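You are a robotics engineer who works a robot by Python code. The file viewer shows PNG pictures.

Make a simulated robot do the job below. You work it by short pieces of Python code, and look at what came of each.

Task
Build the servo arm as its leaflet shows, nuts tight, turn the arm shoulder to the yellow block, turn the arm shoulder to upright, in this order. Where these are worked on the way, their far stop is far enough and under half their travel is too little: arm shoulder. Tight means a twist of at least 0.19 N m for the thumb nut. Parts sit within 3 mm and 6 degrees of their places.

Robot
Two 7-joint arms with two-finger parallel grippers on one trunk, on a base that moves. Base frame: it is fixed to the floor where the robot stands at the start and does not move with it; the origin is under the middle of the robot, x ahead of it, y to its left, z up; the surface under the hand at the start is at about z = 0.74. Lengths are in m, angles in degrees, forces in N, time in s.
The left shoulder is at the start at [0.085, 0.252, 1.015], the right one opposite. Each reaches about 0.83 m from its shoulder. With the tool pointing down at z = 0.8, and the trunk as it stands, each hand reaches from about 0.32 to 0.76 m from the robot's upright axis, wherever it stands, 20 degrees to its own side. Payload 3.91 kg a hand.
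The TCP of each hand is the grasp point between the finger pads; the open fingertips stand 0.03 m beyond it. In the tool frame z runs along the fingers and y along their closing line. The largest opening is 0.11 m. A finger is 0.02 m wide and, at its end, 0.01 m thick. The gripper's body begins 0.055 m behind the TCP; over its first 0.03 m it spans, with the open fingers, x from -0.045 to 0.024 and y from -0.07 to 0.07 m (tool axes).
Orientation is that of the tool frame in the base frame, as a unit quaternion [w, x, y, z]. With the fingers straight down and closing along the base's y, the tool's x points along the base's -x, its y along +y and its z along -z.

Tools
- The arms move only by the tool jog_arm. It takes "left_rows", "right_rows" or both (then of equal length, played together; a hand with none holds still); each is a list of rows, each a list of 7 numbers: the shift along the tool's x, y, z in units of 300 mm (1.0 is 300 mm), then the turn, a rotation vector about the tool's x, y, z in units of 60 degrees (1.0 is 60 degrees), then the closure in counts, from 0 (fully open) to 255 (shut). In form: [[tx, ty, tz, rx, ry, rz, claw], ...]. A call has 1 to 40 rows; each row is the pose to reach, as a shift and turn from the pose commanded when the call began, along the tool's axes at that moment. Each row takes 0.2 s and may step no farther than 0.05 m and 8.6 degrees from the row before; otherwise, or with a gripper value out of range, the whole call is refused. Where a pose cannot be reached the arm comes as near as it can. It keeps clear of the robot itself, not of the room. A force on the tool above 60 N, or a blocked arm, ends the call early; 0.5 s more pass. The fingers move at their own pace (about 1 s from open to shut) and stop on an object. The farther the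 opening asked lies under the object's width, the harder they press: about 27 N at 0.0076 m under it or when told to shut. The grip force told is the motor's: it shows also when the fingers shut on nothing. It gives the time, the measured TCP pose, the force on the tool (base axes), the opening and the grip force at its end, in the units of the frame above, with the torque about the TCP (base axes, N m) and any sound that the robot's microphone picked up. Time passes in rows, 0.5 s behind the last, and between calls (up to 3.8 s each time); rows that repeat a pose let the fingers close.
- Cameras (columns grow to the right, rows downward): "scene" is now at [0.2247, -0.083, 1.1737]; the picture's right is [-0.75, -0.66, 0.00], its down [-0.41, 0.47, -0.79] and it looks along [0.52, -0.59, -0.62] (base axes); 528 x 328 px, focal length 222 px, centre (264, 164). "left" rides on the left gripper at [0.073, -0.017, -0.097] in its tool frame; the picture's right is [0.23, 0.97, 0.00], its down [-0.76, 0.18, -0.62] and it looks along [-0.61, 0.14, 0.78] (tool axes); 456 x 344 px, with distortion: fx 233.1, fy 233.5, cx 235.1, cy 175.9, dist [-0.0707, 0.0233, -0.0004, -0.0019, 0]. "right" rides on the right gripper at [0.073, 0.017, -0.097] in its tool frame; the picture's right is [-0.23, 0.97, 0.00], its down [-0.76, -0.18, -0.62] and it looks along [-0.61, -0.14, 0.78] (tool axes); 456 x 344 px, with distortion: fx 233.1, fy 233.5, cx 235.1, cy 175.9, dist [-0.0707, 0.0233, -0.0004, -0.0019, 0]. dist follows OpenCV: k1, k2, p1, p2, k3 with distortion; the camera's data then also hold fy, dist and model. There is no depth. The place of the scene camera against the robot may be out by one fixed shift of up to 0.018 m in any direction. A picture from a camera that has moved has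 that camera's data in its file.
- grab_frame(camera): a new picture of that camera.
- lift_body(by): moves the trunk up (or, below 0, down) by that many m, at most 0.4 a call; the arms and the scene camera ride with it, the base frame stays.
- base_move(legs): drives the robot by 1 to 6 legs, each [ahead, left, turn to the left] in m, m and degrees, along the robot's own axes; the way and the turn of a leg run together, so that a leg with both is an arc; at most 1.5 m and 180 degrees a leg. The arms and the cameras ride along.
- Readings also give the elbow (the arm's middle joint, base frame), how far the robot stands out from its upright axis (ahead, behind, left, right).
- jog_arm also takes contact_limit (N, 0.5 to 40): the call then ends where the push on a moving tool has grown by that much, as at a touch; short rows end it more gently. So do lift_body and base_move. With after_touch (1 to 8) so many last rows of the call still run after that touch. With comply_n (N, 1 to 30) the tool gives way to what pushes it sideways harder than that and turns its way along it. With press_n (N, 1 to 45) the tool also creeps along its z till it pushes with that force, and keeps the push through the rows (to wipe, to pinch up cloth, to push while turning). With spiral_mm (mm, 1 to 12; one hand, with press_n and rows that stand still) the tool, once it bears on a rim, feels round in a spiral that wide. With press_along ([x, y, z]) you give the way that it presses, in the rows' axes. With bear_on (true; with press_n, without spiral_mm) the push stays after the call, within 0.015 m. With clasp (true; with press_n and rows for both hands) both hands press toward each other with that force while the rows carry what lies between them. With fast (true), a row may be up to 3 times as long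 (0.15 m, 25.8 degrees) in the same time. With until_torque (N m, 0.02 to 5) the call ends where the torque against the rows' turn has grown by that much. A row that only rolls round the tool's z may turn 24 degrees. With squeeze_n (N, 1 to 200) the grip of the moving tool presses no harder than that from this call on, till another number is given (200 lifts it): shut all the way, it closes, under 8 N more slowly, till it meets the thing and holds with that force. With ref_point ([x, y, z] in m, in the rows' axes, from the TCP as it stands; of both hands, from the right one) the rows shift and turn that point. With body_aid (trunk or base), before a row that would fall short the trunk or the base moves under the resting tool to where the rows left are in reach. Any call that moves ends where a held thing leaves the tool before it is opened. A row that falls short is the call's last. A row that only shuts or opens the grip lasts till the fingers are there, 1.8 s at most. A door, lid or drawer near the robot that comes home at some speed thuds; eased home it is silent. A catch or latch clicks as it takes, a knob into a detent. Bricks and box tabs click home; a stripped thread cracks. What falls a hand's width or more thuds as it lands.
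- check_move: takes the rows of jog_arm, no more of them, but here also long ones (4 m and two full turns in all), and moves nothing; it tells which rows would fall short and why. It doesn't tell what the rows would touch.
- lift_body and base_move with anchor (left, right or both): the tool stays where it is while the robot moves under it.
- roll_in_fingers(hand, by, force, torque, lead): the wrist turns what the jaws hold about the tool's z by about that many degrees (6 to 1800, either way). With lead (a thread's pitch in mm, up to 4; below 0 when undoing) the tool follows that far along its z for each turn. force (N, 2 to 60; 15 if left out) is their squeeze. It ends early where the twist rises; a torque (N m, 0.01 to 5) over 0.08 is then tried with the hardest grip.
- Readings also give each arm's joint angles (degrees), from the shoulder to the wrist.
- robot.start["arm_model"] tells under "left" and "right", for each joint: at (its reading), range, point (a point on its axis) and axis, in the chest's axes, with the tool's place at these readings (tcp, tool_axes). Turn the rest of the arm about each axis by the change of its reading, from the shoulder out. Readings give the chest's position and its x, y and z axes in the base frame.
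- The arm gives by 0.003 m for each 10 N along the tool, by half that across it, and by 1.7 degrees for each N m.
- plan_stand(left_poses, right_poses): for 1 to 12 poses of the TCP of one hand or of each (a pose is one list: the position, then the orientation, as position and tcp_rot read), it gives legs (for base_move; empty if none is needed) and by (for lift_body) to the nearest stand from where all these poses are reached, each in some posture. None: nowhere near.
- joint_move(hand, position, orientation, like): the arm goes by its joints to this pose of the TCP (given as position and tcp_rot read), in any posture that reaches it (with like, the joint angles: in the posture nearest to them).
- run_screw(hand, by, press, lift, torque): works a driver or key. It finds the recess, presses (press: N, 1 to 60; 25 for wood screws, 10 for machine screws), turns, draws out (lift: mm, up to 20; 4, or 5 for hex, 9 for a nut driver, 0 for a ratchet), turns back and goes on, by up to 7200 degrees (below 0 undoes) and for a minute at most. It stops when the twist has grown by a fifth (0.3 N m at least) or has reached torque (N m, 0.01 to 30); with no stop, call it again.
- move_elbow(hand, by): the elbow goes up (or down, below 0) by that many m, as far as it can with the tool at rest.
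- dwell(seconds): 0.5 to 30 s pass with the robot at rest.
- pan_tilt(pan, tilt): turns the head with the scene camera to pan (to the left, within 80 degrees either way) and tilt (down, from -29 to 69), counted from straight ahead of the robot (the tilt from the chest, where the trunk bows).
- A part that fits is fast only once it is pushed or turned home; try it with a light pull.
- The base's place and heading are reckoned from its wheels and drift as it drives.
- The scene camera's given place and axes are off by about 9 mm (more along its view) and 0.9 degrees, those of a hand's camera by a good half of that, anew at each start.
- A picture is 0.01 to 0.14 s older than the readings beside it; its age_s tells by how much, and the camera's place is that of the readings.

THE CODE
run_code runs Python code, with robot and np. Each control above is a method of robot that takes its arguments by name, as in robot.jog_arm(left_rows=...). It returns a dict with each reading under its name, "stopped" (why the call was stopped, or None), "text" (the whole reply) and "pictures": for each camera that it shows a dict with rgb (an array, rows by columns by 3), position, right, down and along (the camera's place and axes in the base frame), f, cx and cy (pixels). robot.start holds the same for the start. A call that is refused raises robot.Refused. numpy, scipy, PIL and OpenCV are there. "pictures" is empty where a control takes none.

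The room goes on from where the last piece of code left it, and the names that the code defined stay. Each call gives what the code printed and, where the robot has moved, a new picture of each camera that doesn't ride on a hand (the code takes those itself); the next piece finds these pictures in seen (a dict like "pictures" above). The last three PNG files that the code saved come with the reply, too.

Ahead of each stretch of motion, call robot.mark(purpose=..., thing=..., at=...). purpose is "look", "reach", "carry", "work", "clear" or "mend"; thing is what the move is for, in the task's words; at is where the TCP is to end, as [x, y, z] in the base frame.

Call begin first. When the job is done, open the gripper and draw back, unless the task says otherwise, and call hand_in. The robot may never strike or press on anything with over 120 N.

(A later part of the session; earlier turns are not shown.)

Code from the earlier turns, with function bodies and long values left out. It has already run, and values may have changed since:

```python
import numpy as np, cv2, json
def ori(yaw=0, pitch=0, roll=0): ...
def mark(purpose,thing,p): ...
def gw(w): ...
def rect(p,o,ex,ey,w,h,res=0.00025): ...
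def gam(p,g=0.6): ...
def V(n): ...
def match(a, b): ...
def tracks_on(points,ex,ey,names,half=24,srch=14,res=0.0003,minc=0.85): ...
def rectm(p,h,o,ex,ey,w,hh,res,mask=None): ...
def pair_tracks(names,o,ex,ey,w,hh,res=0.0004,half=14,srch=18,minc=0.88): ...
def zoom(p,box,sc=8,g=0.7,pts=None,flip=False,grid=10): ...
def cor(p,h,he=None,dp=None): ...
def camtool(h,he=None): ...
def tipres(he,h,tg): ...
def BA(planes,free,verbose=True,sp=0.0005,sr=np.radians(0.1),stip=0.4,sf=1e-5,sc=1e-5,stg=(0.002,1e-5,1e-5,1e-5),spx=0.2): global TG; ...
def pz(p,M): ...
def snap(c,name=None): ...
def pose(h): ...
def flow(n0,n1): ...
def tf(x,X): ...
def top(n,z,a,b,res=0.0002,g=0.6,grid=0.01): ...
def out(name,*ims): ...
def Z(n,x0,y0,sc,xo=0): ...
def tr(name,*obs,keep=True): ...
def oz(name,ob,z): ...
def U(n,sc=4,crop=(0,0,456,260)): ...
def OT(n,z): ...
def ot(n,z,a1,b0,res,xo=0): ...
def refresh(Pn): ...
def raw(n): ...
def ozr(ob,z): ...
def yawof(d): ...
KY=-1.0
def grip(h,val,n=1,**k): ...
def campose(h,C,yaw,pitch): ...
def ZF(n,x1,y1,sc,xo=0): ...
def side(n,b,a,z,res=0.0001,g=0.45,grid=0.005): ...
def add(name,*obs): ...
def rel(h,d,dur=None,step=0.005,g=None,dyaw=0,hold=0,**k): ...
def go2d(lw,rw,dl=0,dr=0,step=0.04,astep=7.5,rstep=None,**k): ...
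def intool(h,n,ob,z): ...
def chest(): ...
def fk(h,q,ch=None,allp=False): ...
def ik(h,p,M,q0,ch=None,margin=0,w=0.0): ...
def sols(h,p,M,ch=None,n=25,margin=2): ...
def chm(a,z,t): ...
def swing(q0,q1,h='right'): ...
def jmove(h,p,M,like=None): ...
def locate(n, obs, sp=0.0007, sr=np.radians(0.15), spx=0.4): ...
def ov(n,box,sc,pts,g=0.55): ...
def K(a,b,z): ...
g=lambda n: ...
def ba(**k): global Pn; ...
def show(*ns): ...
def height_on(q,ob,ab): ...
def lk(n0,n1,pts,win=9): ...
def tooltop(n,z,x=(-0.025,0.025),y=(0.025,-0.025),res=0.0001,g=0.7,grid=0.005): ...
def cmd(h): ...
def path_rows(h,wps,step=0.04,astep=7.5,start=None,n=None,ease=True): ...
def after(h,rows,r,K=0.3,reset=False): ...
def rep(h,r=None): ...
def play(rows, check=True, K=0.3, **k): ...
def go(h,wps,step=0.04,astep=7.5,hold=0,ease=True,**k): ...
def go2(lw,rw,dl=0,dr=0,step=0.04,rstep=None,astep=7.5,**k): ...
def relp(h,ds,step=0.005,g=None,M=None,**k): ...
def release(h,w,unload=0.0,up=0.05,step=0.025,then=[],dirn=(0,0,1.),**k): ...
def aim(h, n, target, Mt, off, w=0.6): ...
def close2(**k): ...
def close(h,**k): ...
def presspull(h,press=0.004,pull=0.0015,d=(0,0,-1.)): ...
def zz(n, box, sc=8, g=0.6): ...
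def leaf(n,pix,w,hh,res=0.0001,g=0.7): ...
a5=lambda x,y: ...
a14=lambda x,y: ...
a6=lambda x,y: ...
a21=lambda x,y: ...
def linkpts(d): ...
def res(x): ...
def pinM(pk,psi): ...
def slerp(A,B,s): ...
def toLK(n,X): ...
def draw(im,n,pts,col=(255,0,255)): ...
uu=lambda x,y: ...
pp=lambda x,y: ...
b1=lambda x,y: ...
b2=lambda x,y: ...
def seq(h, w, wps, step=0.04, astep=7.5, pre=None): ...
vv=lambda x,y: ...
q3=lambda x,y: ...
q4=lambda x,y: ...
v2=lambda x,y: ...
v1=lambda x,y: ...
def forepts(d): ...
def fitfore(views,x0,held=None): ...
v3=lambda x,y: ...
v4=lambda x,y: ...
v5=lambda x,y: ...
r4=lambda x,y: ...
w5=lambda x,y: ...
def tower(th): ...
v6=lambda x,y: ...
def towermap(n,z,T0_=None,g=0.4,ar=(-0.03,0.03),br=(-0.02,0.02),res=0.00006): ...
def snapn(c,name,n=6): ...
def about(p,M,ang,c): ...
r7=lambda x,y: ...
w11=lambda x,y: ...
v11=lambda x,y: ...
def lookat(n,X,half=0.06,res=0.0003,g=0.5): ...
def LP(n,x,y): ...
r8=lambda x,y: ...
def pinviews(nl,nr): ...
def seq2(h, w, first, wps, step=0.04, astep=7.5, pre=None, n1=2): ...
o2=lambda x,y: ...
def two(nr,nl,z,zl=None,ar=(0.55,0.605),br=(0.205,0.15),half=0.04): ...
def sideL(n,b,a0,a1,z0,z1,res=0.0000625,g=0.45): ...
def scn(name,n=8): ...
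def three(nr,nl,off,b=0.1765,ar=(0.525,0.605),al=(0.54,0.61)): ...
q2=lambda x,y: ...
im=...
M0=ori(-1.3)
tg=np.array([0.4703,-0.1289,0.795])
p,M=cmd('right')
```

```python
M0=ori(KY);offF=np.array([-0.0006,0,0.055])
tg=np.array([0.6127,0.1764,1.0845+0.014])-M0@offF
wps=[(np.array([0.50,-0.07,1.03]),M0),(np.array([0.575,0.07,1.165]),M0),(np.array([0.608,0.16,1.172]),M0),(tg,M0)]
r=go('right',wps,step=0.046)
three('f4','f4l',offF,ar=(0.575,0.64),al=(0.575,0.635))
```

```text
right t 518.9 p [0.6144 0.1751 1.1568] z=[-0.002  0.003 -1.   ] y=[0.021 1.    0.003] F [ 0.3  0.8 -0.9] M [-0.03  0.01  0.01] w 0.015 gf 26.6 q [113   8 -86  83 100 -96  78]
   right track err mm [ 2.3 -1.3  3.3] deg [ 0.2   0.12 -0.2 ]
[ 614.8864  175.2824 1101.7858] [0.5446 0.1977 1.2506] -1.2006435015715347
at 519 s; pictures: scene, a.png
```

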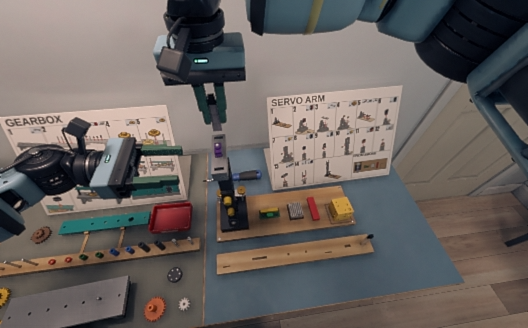

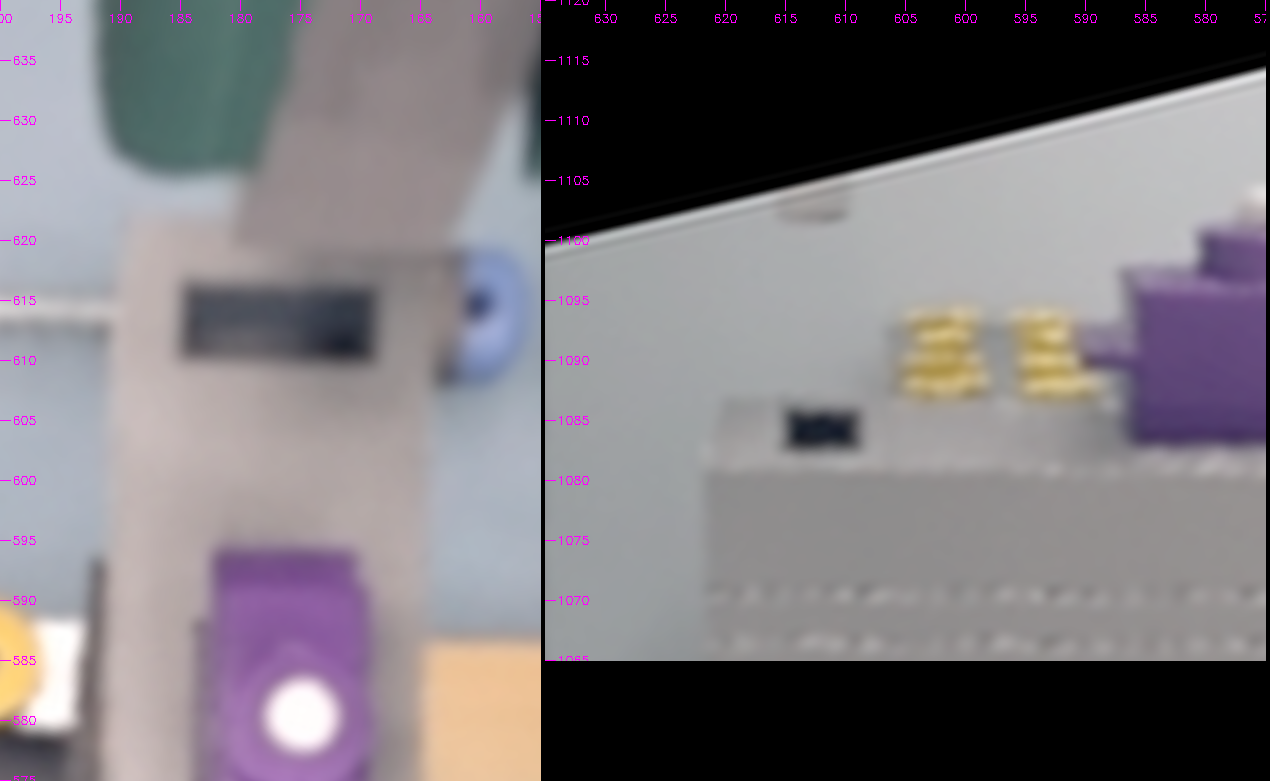

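```python
p=aim('right','f4',np.array([0.6136,0.1778,1.0875]),M0,offF,w=1.0)
r=go('right',[(p,M0)],step=0.008)
three('f5','f5l',offF,ar=(0.595,0.635),al=(0.595,0.63))
```

```text
right t 519.7 p [0.6118 0.1766 1.1401] z=[-0.002  0.002 -1.   ] y=[0.022 1.    0.002] F [-0.2 -0.8  1.1] M [ 0.01 -0.02  0.01] w 0.015 gf 26.8 q [111   8 -87  84  99 -95  78]
   right track err mm [-1.2 -1.2 -2.4] deg [ 0.12  0.14 -0.23]
[ 612.2899  176.748  1085.0821] [0.542  0.1994 1.2339] -1.232926893846439
at 520 s; pictures: scene, a.png
```

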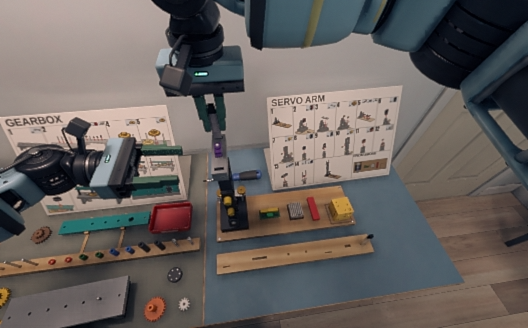

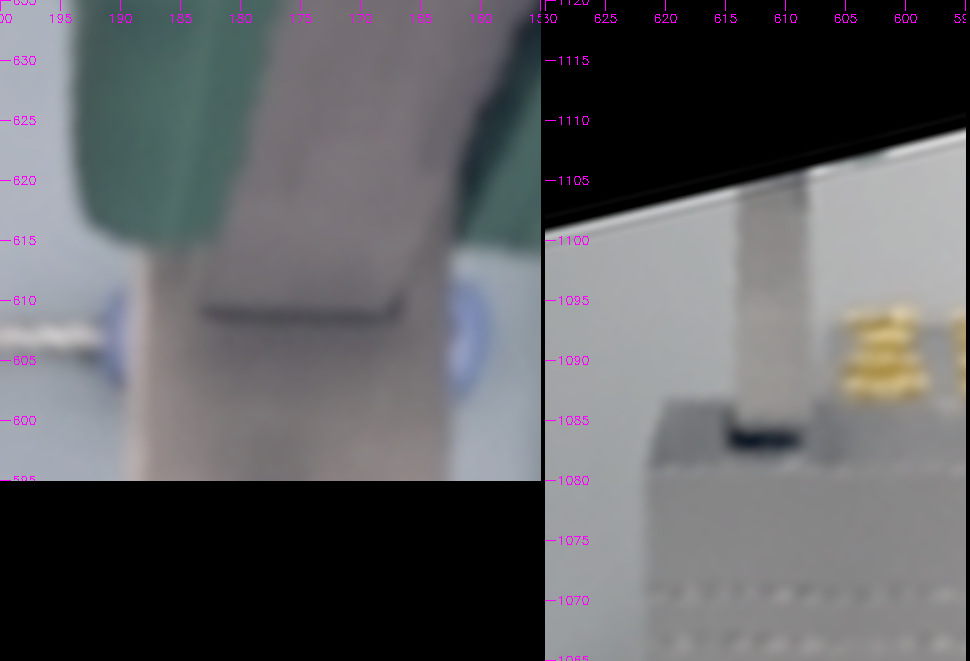

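```python
mark('work','grey finger',np.array([0.6125,0.1763,1.130]))
r=relp('right',[(0.0007,-0.0005,-0.0005),(0.0007,-0.0005,-0.014)],step=0.003,contact_limit=7)
print(r['text'])
three('f6','f6l',offF,ar=(0.595,0.635),al=(0.595,0.63))
```

```text
right t 521.0 p [0.6129 0.1767 1.137 ] z=[-0.002  0.004 -1.   ] y=[0.021 1.    0.004] F [-0.4 -0.4  2.2] M [ 0.   -0.01  0.  ] w 0.015 gf 26.8 q [111   8 -87  84  99 -95  78]
    ["stopped in row 4 (right hand): the force on the tool changed by as much as was asked; the commanded pose now lies on the row's line, as far along as the tool got"]
time: 521.0
left_position: [0.6843, -0.2583, 1.0487]
left_tcp_rot: [-0.54, -0.445, 0.59, -0.403]
left_ft_force: [0.0, -0.2, 0.7]
left_moment: [0.0, 0.02, -0.01]
left_gripper_width: 0.0623
left_finger_force: 0.0
left_joint angles: [64.6, 55.3, -71.1, 101.3, -22.1, 47.1, -96.0]
left_elbow: [0.557, 0.1657, 1.1203]
right_position: [0.6766, -0.3678, 1.1367]
right_tcp_rot: [0.001, 0.141, 0.99, 0.003]
right_ft_force: [-0.5, -0.3, 2.2]
right_moment: [0.0, -0.01, 0.0]
right_gripper_width: 0.015
right_finger_force: 26.8
right_joint angles: [111.1, 8.3, -87.2, 84.5, 98.7, -94.8, 78.3]
right_elbow: [0.5074, -0.6226, 1.2948]
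right joints allow a turn about the tool's z of: [90.0, -250.0]
trunk travel left (down, up): [-0.495, 0.02]
robot x, y, heading: [0.2417, -0.2755, -14.9]
stands out: [0.493, 0.28, 0.584, 0.33]
chest position: [0.2405, -0.2749, 1.2461]
chest axes: [[0.9455, -0.2508, -0.2076], [0.2564, 0.9666, 0.0], [0.2007, -0.0533, 0.9782]]
head pan, tilt: [-8.1, 52.1]
stopped in row 4 (right hand): the force on the tool changed by as much as was asked; the commanded pose now lies on the row's line, as far along as the tool got
[ 613.4086  176.8862 1081.9502] [0.5431 0.1992 1.2308] -1.1756826697866734
at 521 s; pictures: scene, a.png
```

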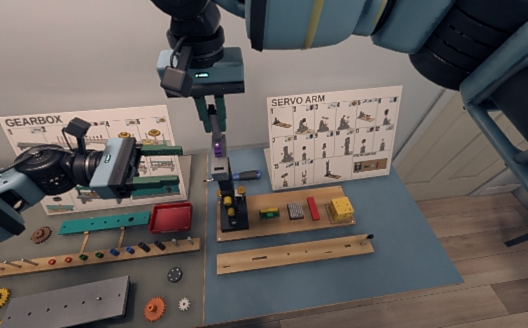

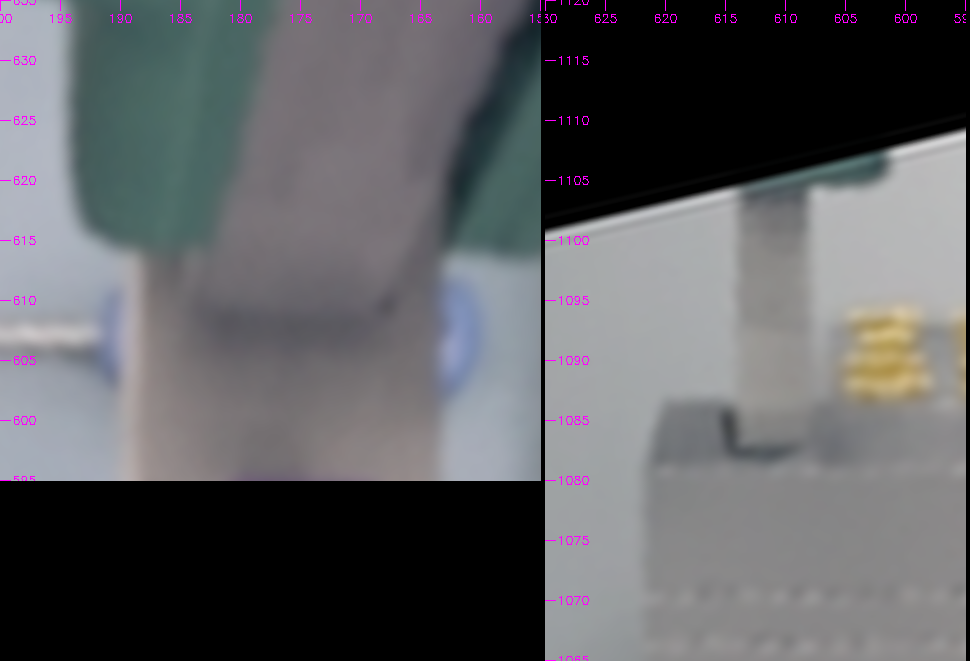

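```python
r=relp('right',[(0.0010,-0.0007,0.0008),(0.0011,-0.0007,-0.012)],step=0.0025,contact_limit=7)
print([l for l in r['text'].split('\n') if 'sound' in l or 'stopped' in l or 'snap' in l])
three('f6','f6l',offF,ar=(0.595,0.635),al=(0.595,0.63))
```

```text
right t 522.4 p [0.6128 0.177  1.1366] z=[-0.001  0.003 -1.   ] y=[0.022 1.    0.003] F [ 0.6 -0.6 -0.2] M [ 0.01 -0.03  0.04] w 0.015 gf 27.5 q [111   8 -87  84  98 -95  78]
    ["stopped in row 4 (right hand): the force on the tool changed by as much as was asked; the commanded pose now lies on the row's line, as far along as the tool got"]
["stopped in row 4 (right hand): the force on the tool changed by as much as was asked; the commanded pose now lies on the row's line, as far along as the tool got"]
[ 613.326   177.0992 1081.6146] [0.5428 0.1997 1.2303] -1.2474074743397126
at 522 s; pictures: scene, a.png
```

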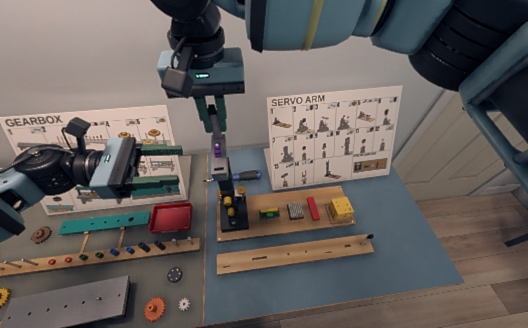

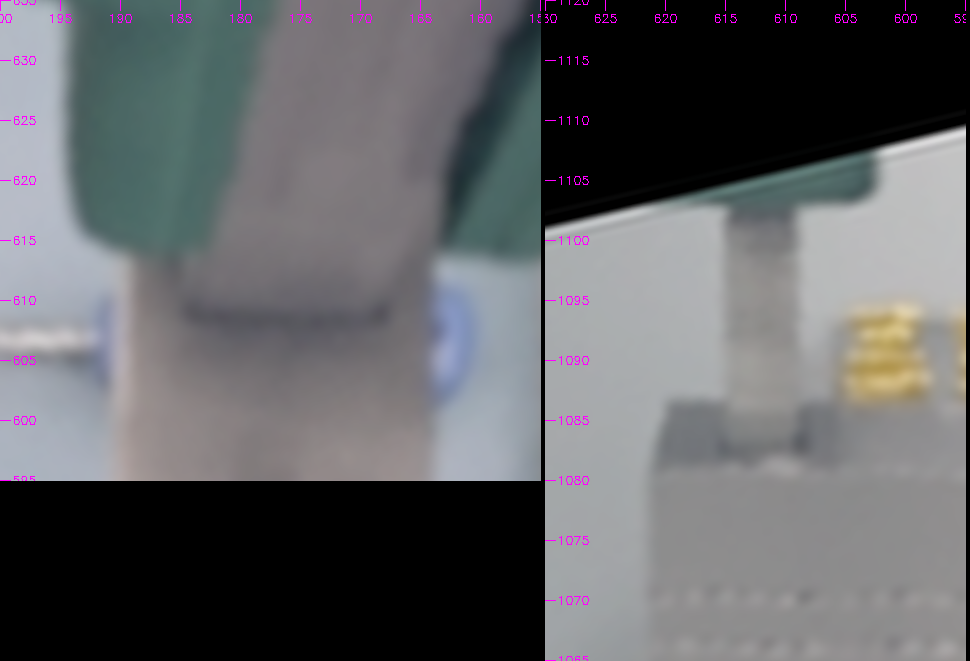

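```python
r=relp('right',[(0,0,-0.0125)],step=0.003,contact_limit=8)
print([l for l in r['text'].split('\n') if 'sound' in l or 'stopped' in l or 'snap' in l])
three('f7','f7l',offF,ar=(0.595,0.635),al=(0.595,0.63))
```

```text
right t 524.1 p [0.6129 0.1752 1.1285] z=[ 0.001  0.002 -1.   ] y=[0.021 1.    0.002] F [ 0.6 -0.2  1.3] M [-0.02 -0.08  0.  ] w 0.015 gf 27.0 q [110   8 -88  85  98 -94  78]
    ['heard: snap', "stopped in row 5 (right hand): the force on the tool changed by as much as was asked; the commanded pose now lies on the row's line, as far along as the tool got"]
['heard: snap', "stopped in row 5 (right hand): the force on the tool changed by as much as was asked; the commanded pose now lies on the row's line, as far along as the tool got"]
[ 613.5562  175.3217 1073.5446] [0.5428 0.198  1.2221] -1.2088957739155917
at 524 s; pictures: scene, a.png
```

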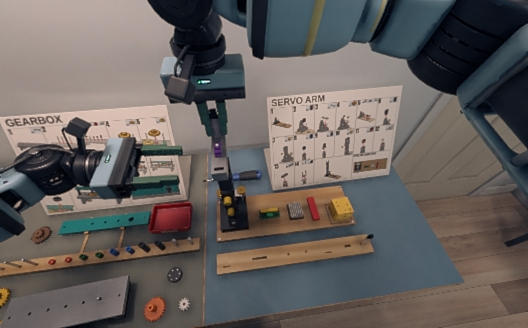

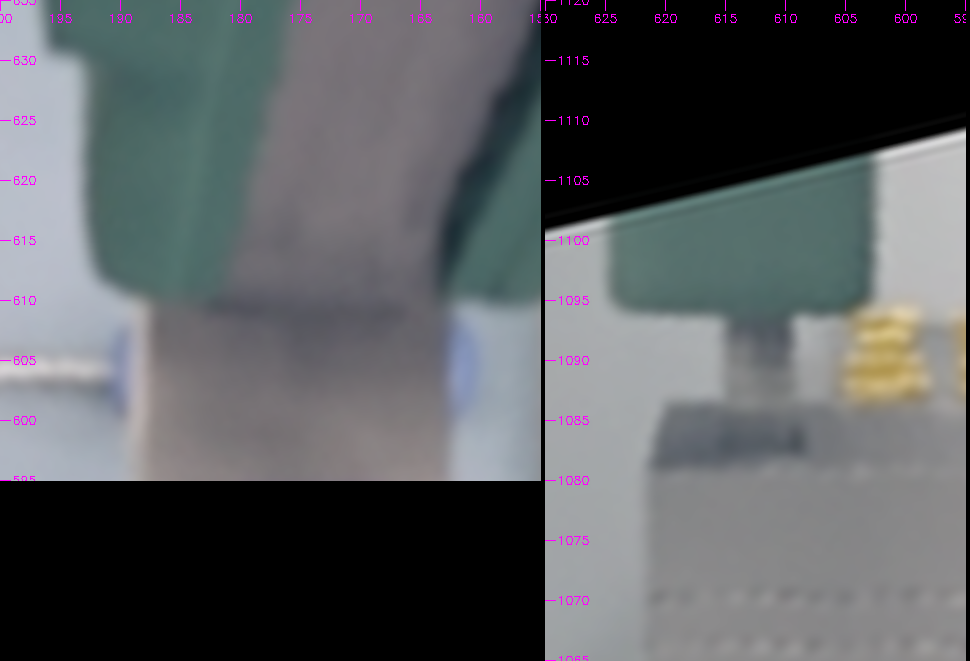

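```python
presspull('right',0.0035,0.002)
three('f8','f8l',offF,ar=(0.595,0.635),al=(0.595,0.63))
```

```text
right t 525.0 p [0.6138 0.1762 1.1287] z=[-0.002  0.005 -1.   ] y=[0.022 1.    0.005] F [ 0.7 -0.6  7. ] M [-0.04  0.01  0.03] w 0.015 gf 26.6 q [110   8 -87  85  98 -94  78]
   right track err mm [0.9 1.  3.6] deg [ 0.17  0.16 -0.05]
right t 525.9 p [0.6146 0.1765 1.1284] z=[ 0.003  0.002 -1.   ] y=[0.021 1.    0.002] F [-0.1 -0.  -4.5] M [-0.02 -0.16  0.01] w 0.015 gf 27.1 q [110   8 -87  85  98 -94  78]
   right track err mm [ 1.7  1.3 -2.2] deg [-0.   -0.11  0.02]
[ 615.3959  176.5813 1073.3917] [0.5443 0.1992 1.2218] -1.191293960724016
at 526 s; pictures: scene, a.png
```

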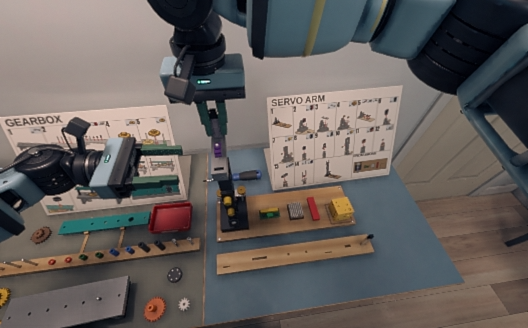

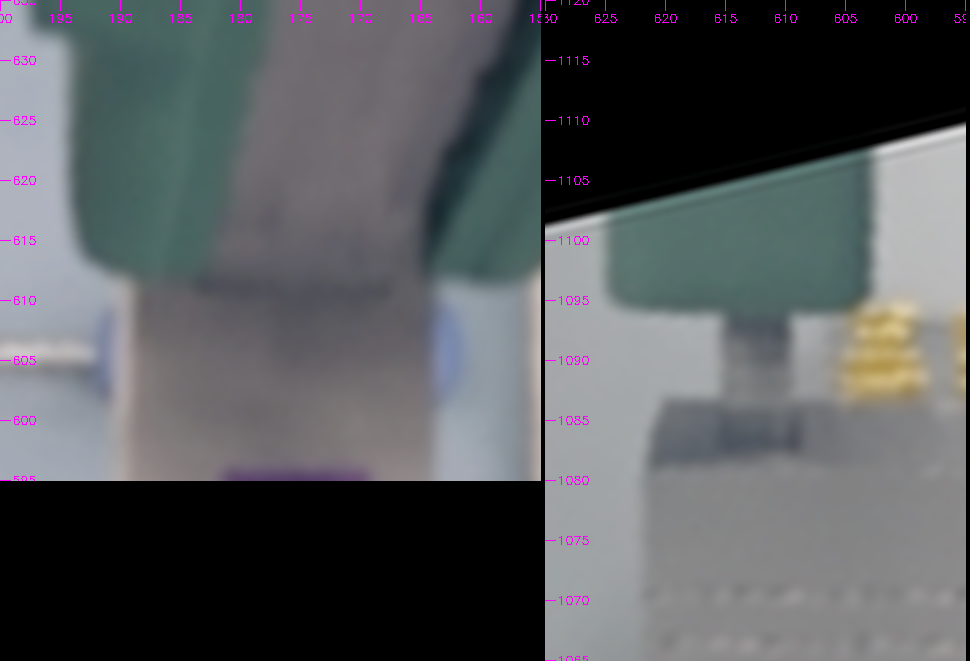

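```python
M0=ori(-1.3)
hov=np.array([0.4693,-0.1745,0.858])
wps=[(np.array([0.585,0.11,1.195]),M0),(np.array([0.49,-0.10,1.05]),M0),(np.array([0.4693,-0.1745,0.92]),M0),(hov,M0)]
rows=seq2('right',0.03,[0,0,0.063],wps,0.046,pre=[0,0,-0.002],n1=3)
print(len(rows),robot.check_move(right_rows=rows)['text'])
mark('reach','grey finger',hov)
r=play({'right':rows})
snapn('right','g1',3);snapn('left','g1l',3)
out('a.png',top('g1',0.815,(0.455,0.485),(-0.155,-0.195),0.0000833,g=0.7,grid=0.005),top('g1',0.7505,(0.455,0.485),(-0.155,-0.195),0.0000833,g=0.7,grid=0.005))
out('b.png',sideL('g1l',0.1765,0.525,0.625,1.06,1.12,0.0000833,g=0.6))
```

```text
20 every row is in reach
right t 530.5 p [ 0.4706 -0.1753  0.8596] z=[-0.    -0.004 -1.   ] y=[ 0.021  1.    -0.004] F [ 0.4 -0.5  0.2] M [ 0.01 -0.02 -0.02] w 0.0298 gf 0.0 q [  80   71 -104  124   62  -67   62]
   right track err mm [ 1.3 -0.8  1.6] deg [-0.23  0.    0.1 ]
at 531 s; pictures: scene, a.png, b.png
```

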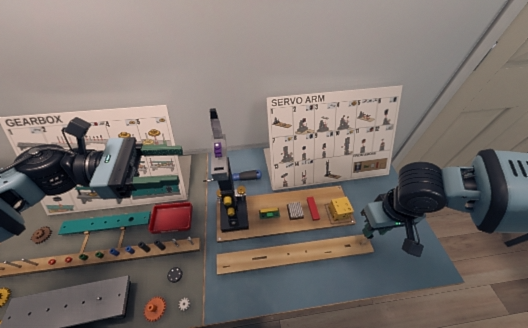

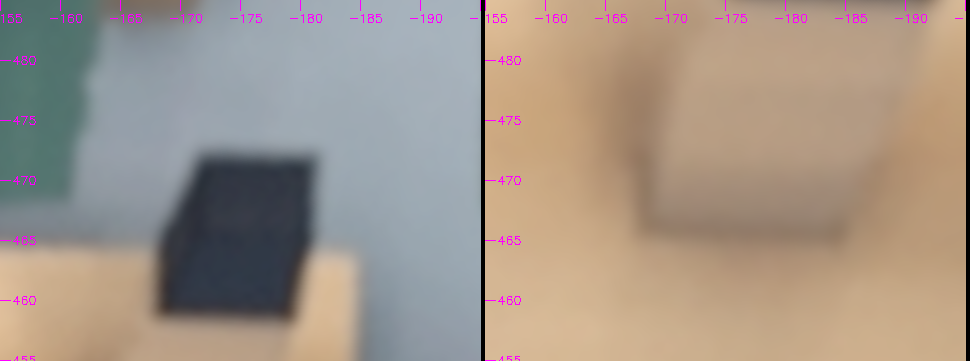

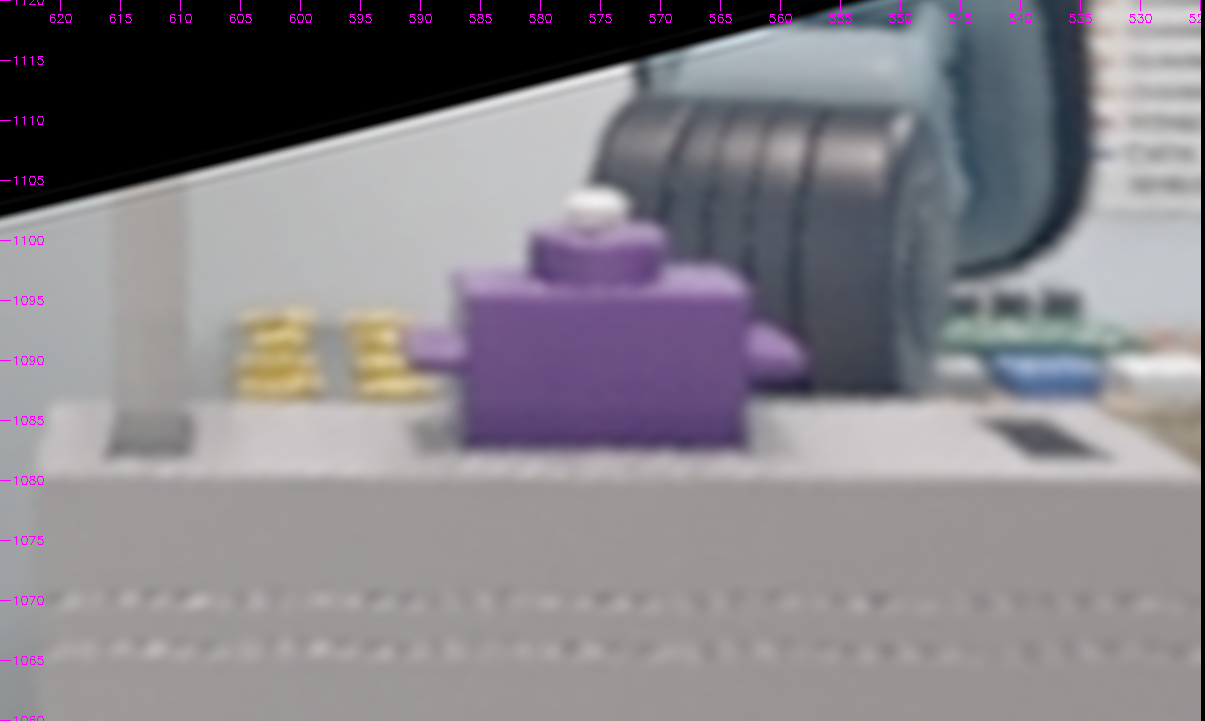

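```python
tg=np.array([0.4686,-0.1759,0.795])
p=aim('right','g1',tg,M0,[0,0,0],w=0.8)
mark('reach','grey finger',tg)
r=go('right',[(p+[0,0,0.035],M0),(p,M0)],step=0.02)
snapn('right','g2',3)
out('a.png',tooltop('g2',-0.019,x=(-0.02,0.02),y=(0.025,-0.025),res=0.0001),tooltop('g2',0.0452,x=(-0.02,0.02),y=(0.025,-0.025),res=0.0001))
```

```text
right t 532.0 p [ 0.471  -0.1752  0.7947] z=[ 0.002 -0.004 -1.   ] y=[ 0.02   1.    -0.004] F [0.3 0.1 0.6] M [-0.01 -0.    0.03] w 0.0298 gf 0.2 q [  72   65 -105  116   56  -60   63]
   right track err mm [ 2.4  0.7 -0.3] deg [-0.21 -0.1   0.16]
at 532 s; pictures: scene, a.png
```

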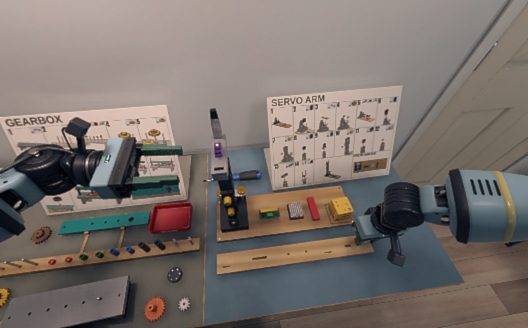

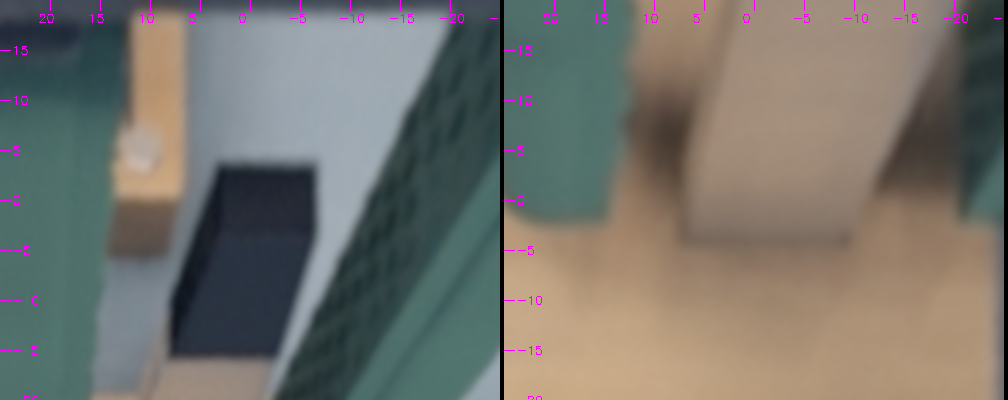

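```python
y=-0.0009/0.3
r=play({'right':[[0,y,0,0,0,0,gw(0.024)],[0,y,0,0,0,0,255]]},check=False,K=0.0)
mark('carry','grey finger',np.array([0.5388,0.1777,1.155]))
p,M=cmd('right')
r=go('right',[(p+[0,0,0.014],None),(p+[0,0,0.085],None)],step=0.02)
snapn('right','g3',4)
out('a.png',tooltop('g3',-0.019,x=(-0.02,0.02),y=(0.02,-0.02),res=0.0000833),tooltop('g3',0.055,x=(-0.02,0.02),y=(0.02,-0.02),res=0.0000833))
```

```text
right t 533.0 p [ 0.4695 -0.1753  0.794 ] z=[ 0.003 -0.004 -1.   ] y=[ 0.02   1.    -0.004] F [0.4 0.5 0.3] M [ 0.03 -0.02 -0.01] w 0.0151 gf 26.9 q [  72   66 -105  116   56  -60   63]
   right track err mm [ 0.2  1.3 -0.9] deg [-0.15 -0.16  0.08]
right t 534.7 p [ 0.4682 -0.1753  0.8798] z=[ 0.002 -0.004 -1.   ] y=[ 0.018  1.    -0.004] F [-0.1  0.9 -0.1] M [ 0.03  0.02 -0.02] w 0.0151 gf 27.1 q [  81   72 -102  127   64  -69   61]
   right track err mm [-1.1  1.2 -0.1] deg [-0.14 -0.08  0.21]
at 535 s; pictures: scene, a.png
```

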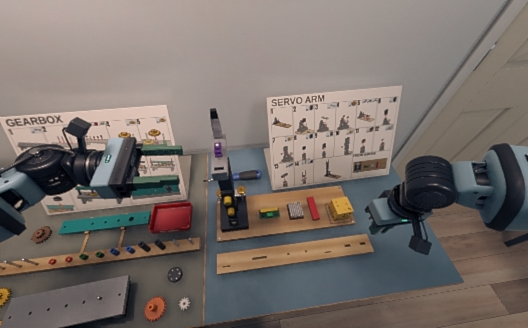

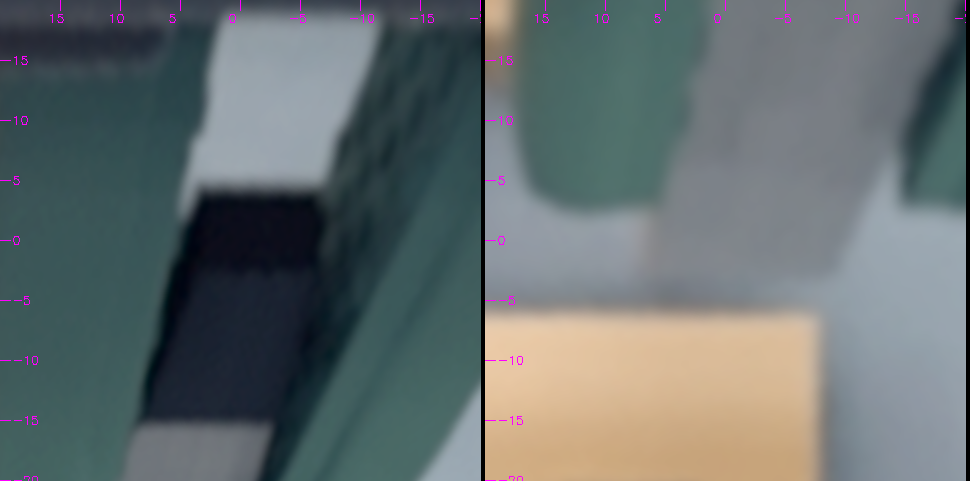

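```python
M0=ori(KY);offF=np.array([0.0,0,0.0545])
tg=np.array([0.5385,0.1785,1.0845+0.012])-M0@offF
wps=[(np.array([0.485,-0.10,1.03]),M0),(np.array([0.525,0.06,1.160]),M0),(np.array([0.537,0.16,1.168]),M0),(tg,M0)]
r=go('right',wps,step=0.046)
three('g4','g4l',offF,ar=(0.52,0.565),al=(0.52,0.565))
```

```text
right t 538.0 p [0.5401 0.1774 1.1523] z=[ 0.003  0.001 -1.   ] y=[0.021 1.    0.001] F [-0.4  0.1  0.5] M [ 0.   -0.01  0.01] w 0.015 gf 27.0 q [112  10 -84 100 101 -96  92]
   right track err mm [ 1.6 -1.1  1.3] deg [ 0.04 -0.15 -0.23]
[ 540.2437  177.4636 1097.7828] [0.4698 0.2004 1.2457] -1.2266978257457657
at 538 s; pictures: scene, a.png
```

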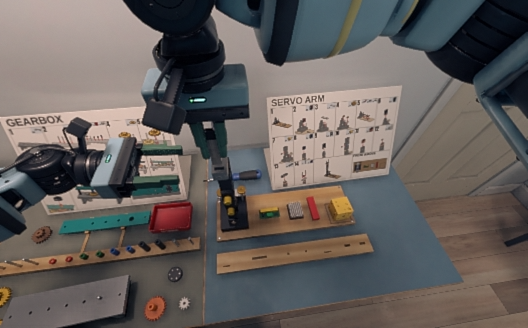

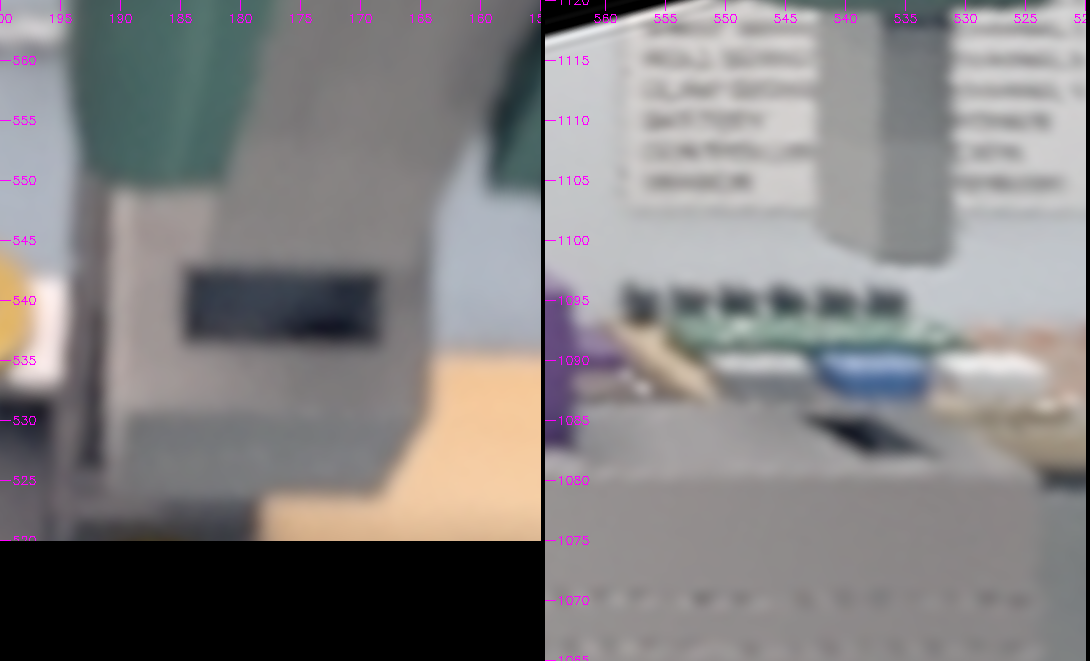

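```python
r=relp('right',[(0.0006,0,-0.012)],step=0.008)
three('g5','g5l',offF,ar=(0.52,0.565),al=(0.52,0.565))
```

```text
right t 538.7 p [0.5387 0.1779 1.1384] z=[ 0.002  0.001 -1.   ] y=[0.02  1.    0.001] F [-0.2  0.5 -0.3] M [0.01 0.01 0.01] w 0.015 gf 26.7 q [111  11 -85 100 100 -95  92]
   right track err mm [-0.9 -0.3 -1. ] deg [ 0.07 -0.04 -0.09]
[ 538.7713  177.932  1083.8829] [0.4685 0.2006 1.2319] -1.1565910368382337
at 539 s; pictures: scene, a.png
```

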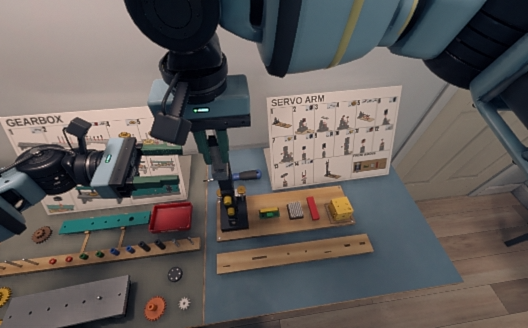

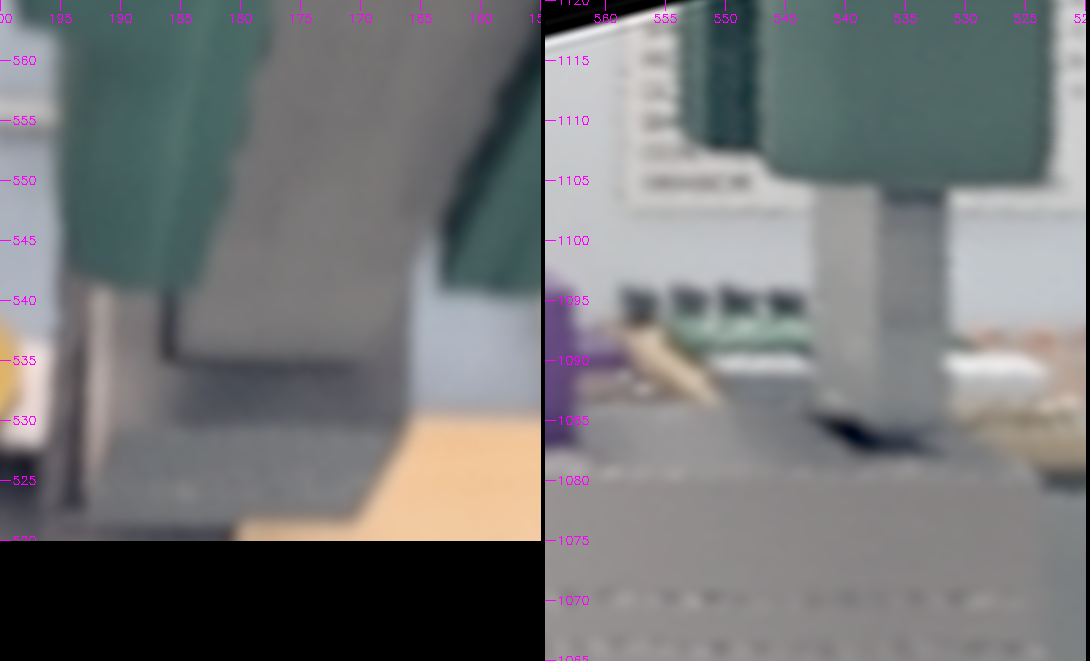

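```python
mark('work','grey finger',np.array([0.5393,0.1786,1.128]))
r=relp('right',[(0.0008,0.0008,-0.0002),(0.0008,0.0008,-0.015)],step=0.003,contact_limit=8)
print([l for l in r['text'].split('\n') if 'heard' in l or 'stopped' in l or 'snap' in l])
three('g6','g6l',offF,ar=(0.52,0.565),al=(0.52,0.565))
```

```text
right t 540.2 p [0.5403 0.1778 1.1268] z=[ 0.005  0.001 -1.   ] y=[0.02  1.    0.001] F [ 0.4 -1.5  4.4] M [-0.11 -0.09  0.01] w 0.015 gf 26.8 q [110  10 -86 101  98 -94  92]
    ['heard: snap']
   right track err mm [ 0.2 -1.1  2.7] deg [ 0.   -0.24 -0.05]
['heard: snap']
[ 540.5754  177.8534 1072.2677] [0.4698 0.2006 1.22  ] -1.13943747685482
at 540 s; pictures: scene, a.png
```

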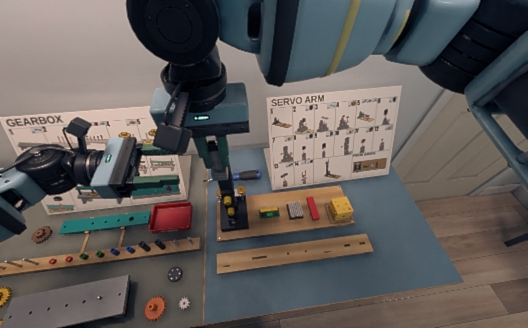

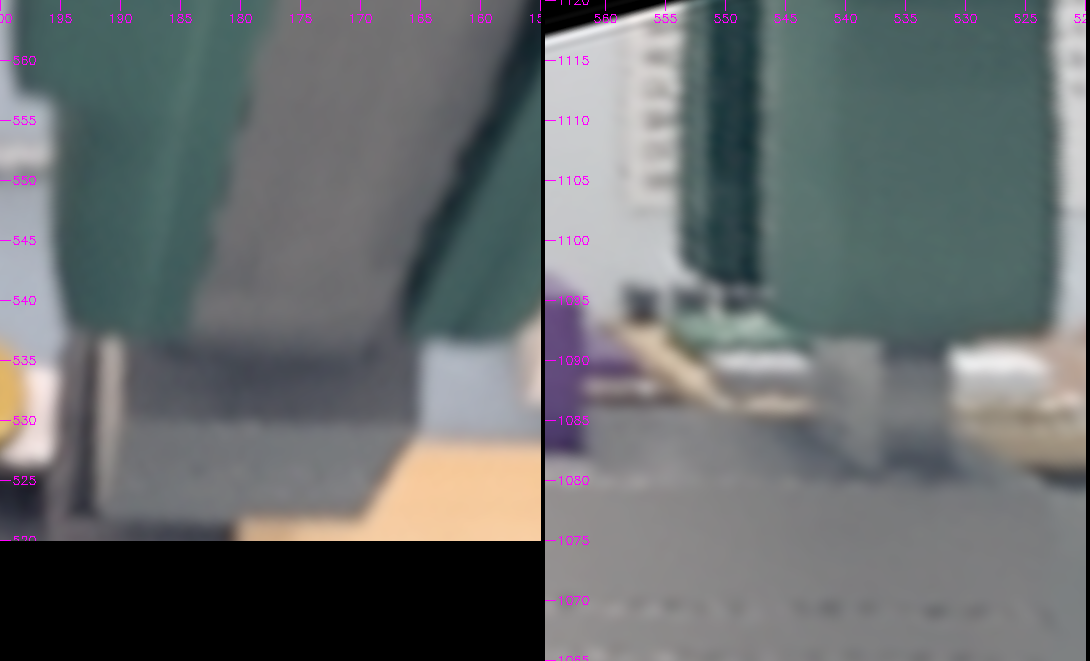

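```python
p,M=cmd('right')
r=go('right',[(p+[0,0,0.0055],None)],step=0.003,hold=2,K=0.0,check=False)
three('g7','g7l',offF,ar=(0.52,0.565),al=(0.52,0.565))
```

```text
right t 541.2 p [0.539  0.1781 1.1308] z=[ 0.003  0.    -1.   ] y=[0.02  1.    0.001] F [ 1.1 -0.9 -2.1] M [-0.02 -0.03  0.03] w 0.015 gf 26.6 q [110  11 -86 101  99 -94  92]
    ['heard: pop']
   right track err mm [-1.2 -0.4  0.4] deg [-0.01 -0.04 -0.02]
[ 539.1152  178.1542 1076.307 ] [0.4686 0.201  1.2242] -1.130671202734616
at 541 s; pictures: scene, a.png
```

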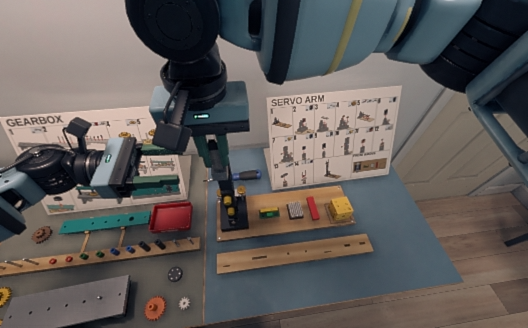

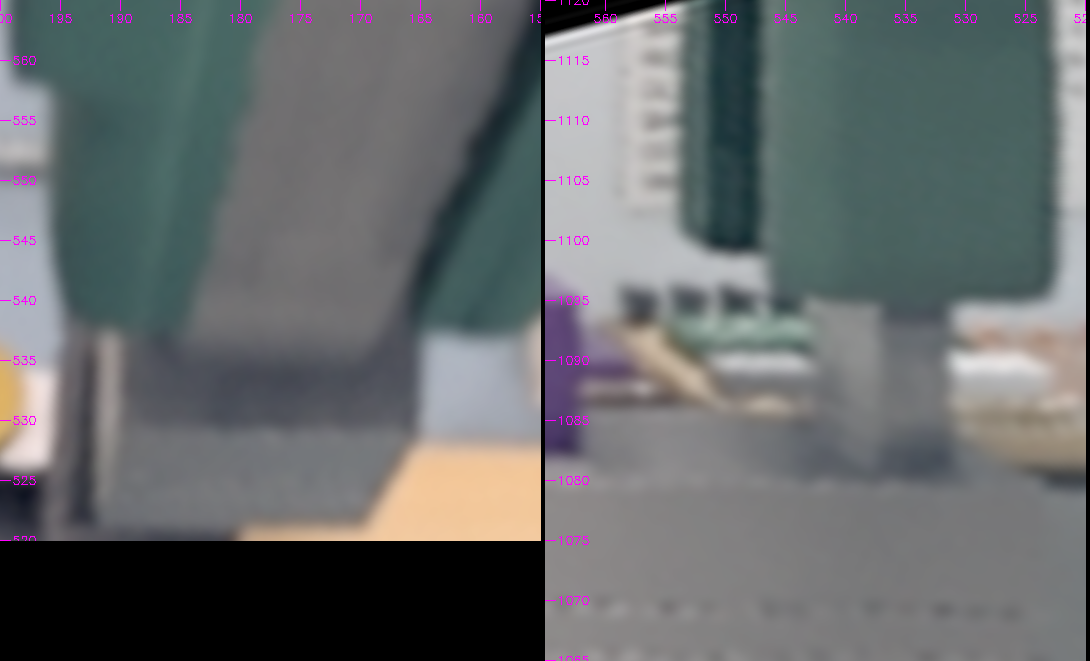

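```python
mark('work','grey finger',np.array([0.5393,0.1780,1.128]))
r=relp('right',[(0.0003,-0.0003,0.0085)],step=0.006)
three('g8','g8l',offF,ar=(0.52,0.565),al=(0.52,0.565))
```

```text
right t 542.0 p [0.5392 0.1787 1.1384] z=[ 0.001  0.003 -1.   ] y=[0.019 1.    0.003] F [-0.3 -0.2  0.2] M [-0.   -0.03  0.02] w 0.015 gf 26.7 q [110  10 -85 100 100 -95  92]
   right track err mm [-1.2  0.4 -0.5] deg [0.16 0.06 0.  ]
[ 539.3164  178.8478 1083.9288] [0.4691 0.2012 1.232 ] -1.1073971217754763
at 542 s; pictures: scene, a.png
```

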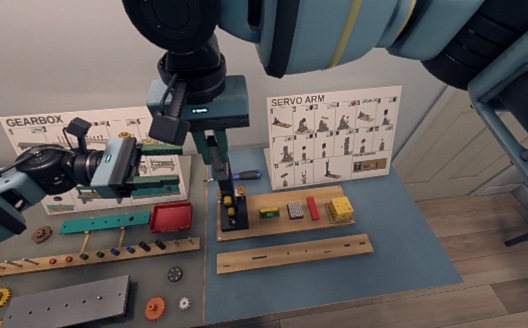

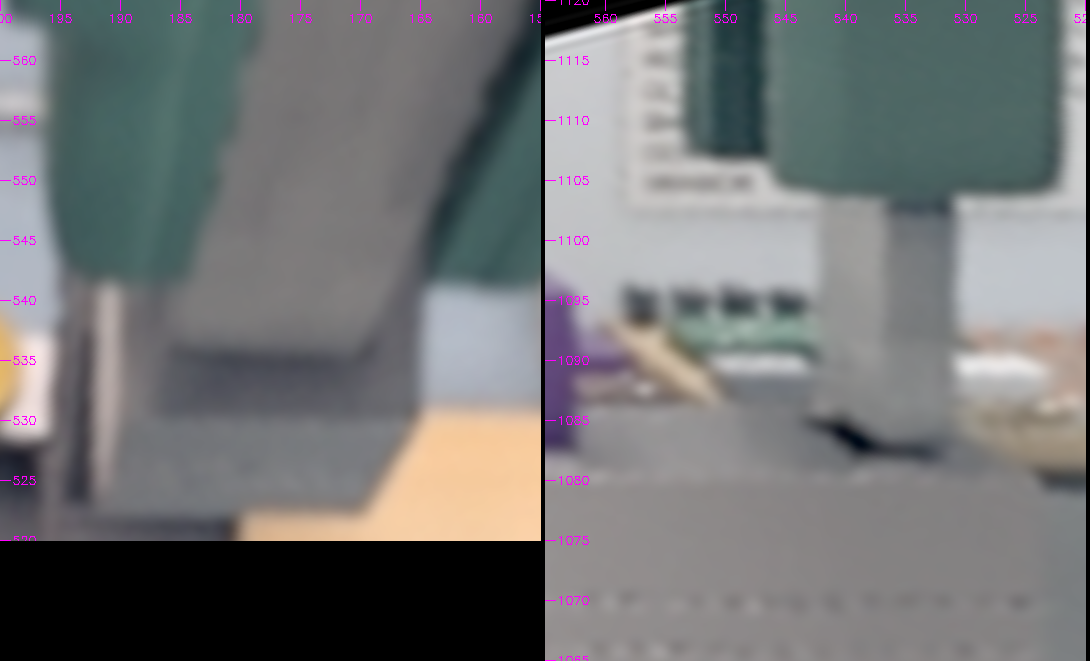

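```python
r=relp('right',[(0.0004,-0.0006,-0.0002),(0.0004,-0.0006,-0.0145)],step=0.003,contact_limit=8)
print([l for l in r['text'].split('\n') if 'heard' in l or 'stopped' in l or 'snap' in l])
three('g9','g9l',offF,ar=(0.52,0.565),al=(0.52,0.565))
```

```text
right t 544.0 p [0.541  0.177  1.1259] z=[ 0.001  0.002 -1.   ] y=[0.02  1.    0.002] F [ 0.1 -0.4  0.6] M [ 0.01 -0.03  0.02] w 0.015 gf 27.0 q [109  11 -86 101  98 -94  92]
    ['heard: snap', "stopped in row 6 (right hand): the force on the tool changed by as much as was asked; the commanded pose now lies on the row's line, as far along as the tool got"]
['heard: snap', "stopped in row 6 (right hand): the force on the tool changed by as much as was asked; the commanded pose now lies on the row's line, as far along as the tool got"]
[ 541.0779  177.1062 1071.3966] [0.4709 0.1996 1.2195] -1.1369760671520304
at 544 s; pictures: scene, a.png
```

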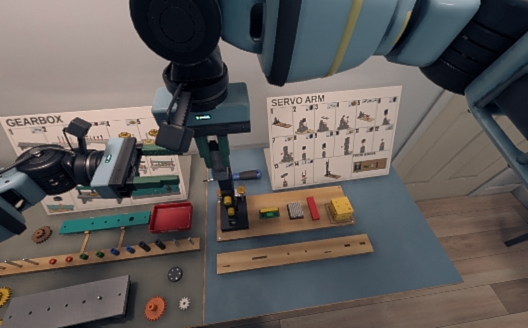

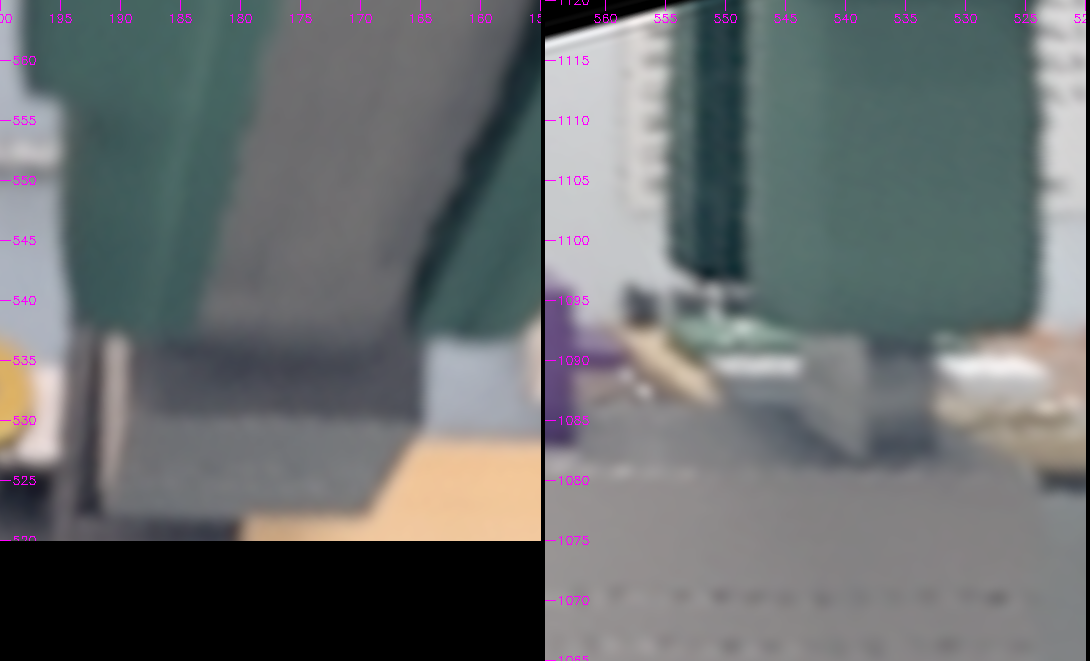

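```python
presspull('right',0.003,0.0014)
three('g10','g10l',offF,ar=(0.52,0.565),al=(0.52,0.565))
```

```text
right t 544.9 p [0.5405 0.1778 1.1263] z=[ 0.006  0.002 -1.   ] y=[0.02  1.    0.002] F [-0.7  0.1  7.4] M [ 0.   -0.08 -0.02] w 0.015 gf 27.0 q [109  11 -86 101  98 -94  92]
   right track err mm [-0.6  0.8  3.4] deg [-0.05 -0.3  -0.01]
right t 545.8 p [0.5411 0.1766 1.1263] z=[-0.002  0.001 -1.   ] y=[0.019 1.    0.001] F [ 0.9  0.4 -5. ] M [0.02 0.1  0.  ] w 0.015 gf 26.9 q [109  11 -86 101  98 -94  92]
   right track err mm [ 0.1 -0.4 -1. ] deg [-0.07  0.13  0.03]
[ 541.0326  176.6248 1071.7513] [0.4712 0.1993 1.22  ] -1.1080760188359131
at 546 s; pictures: scene, a.png
```

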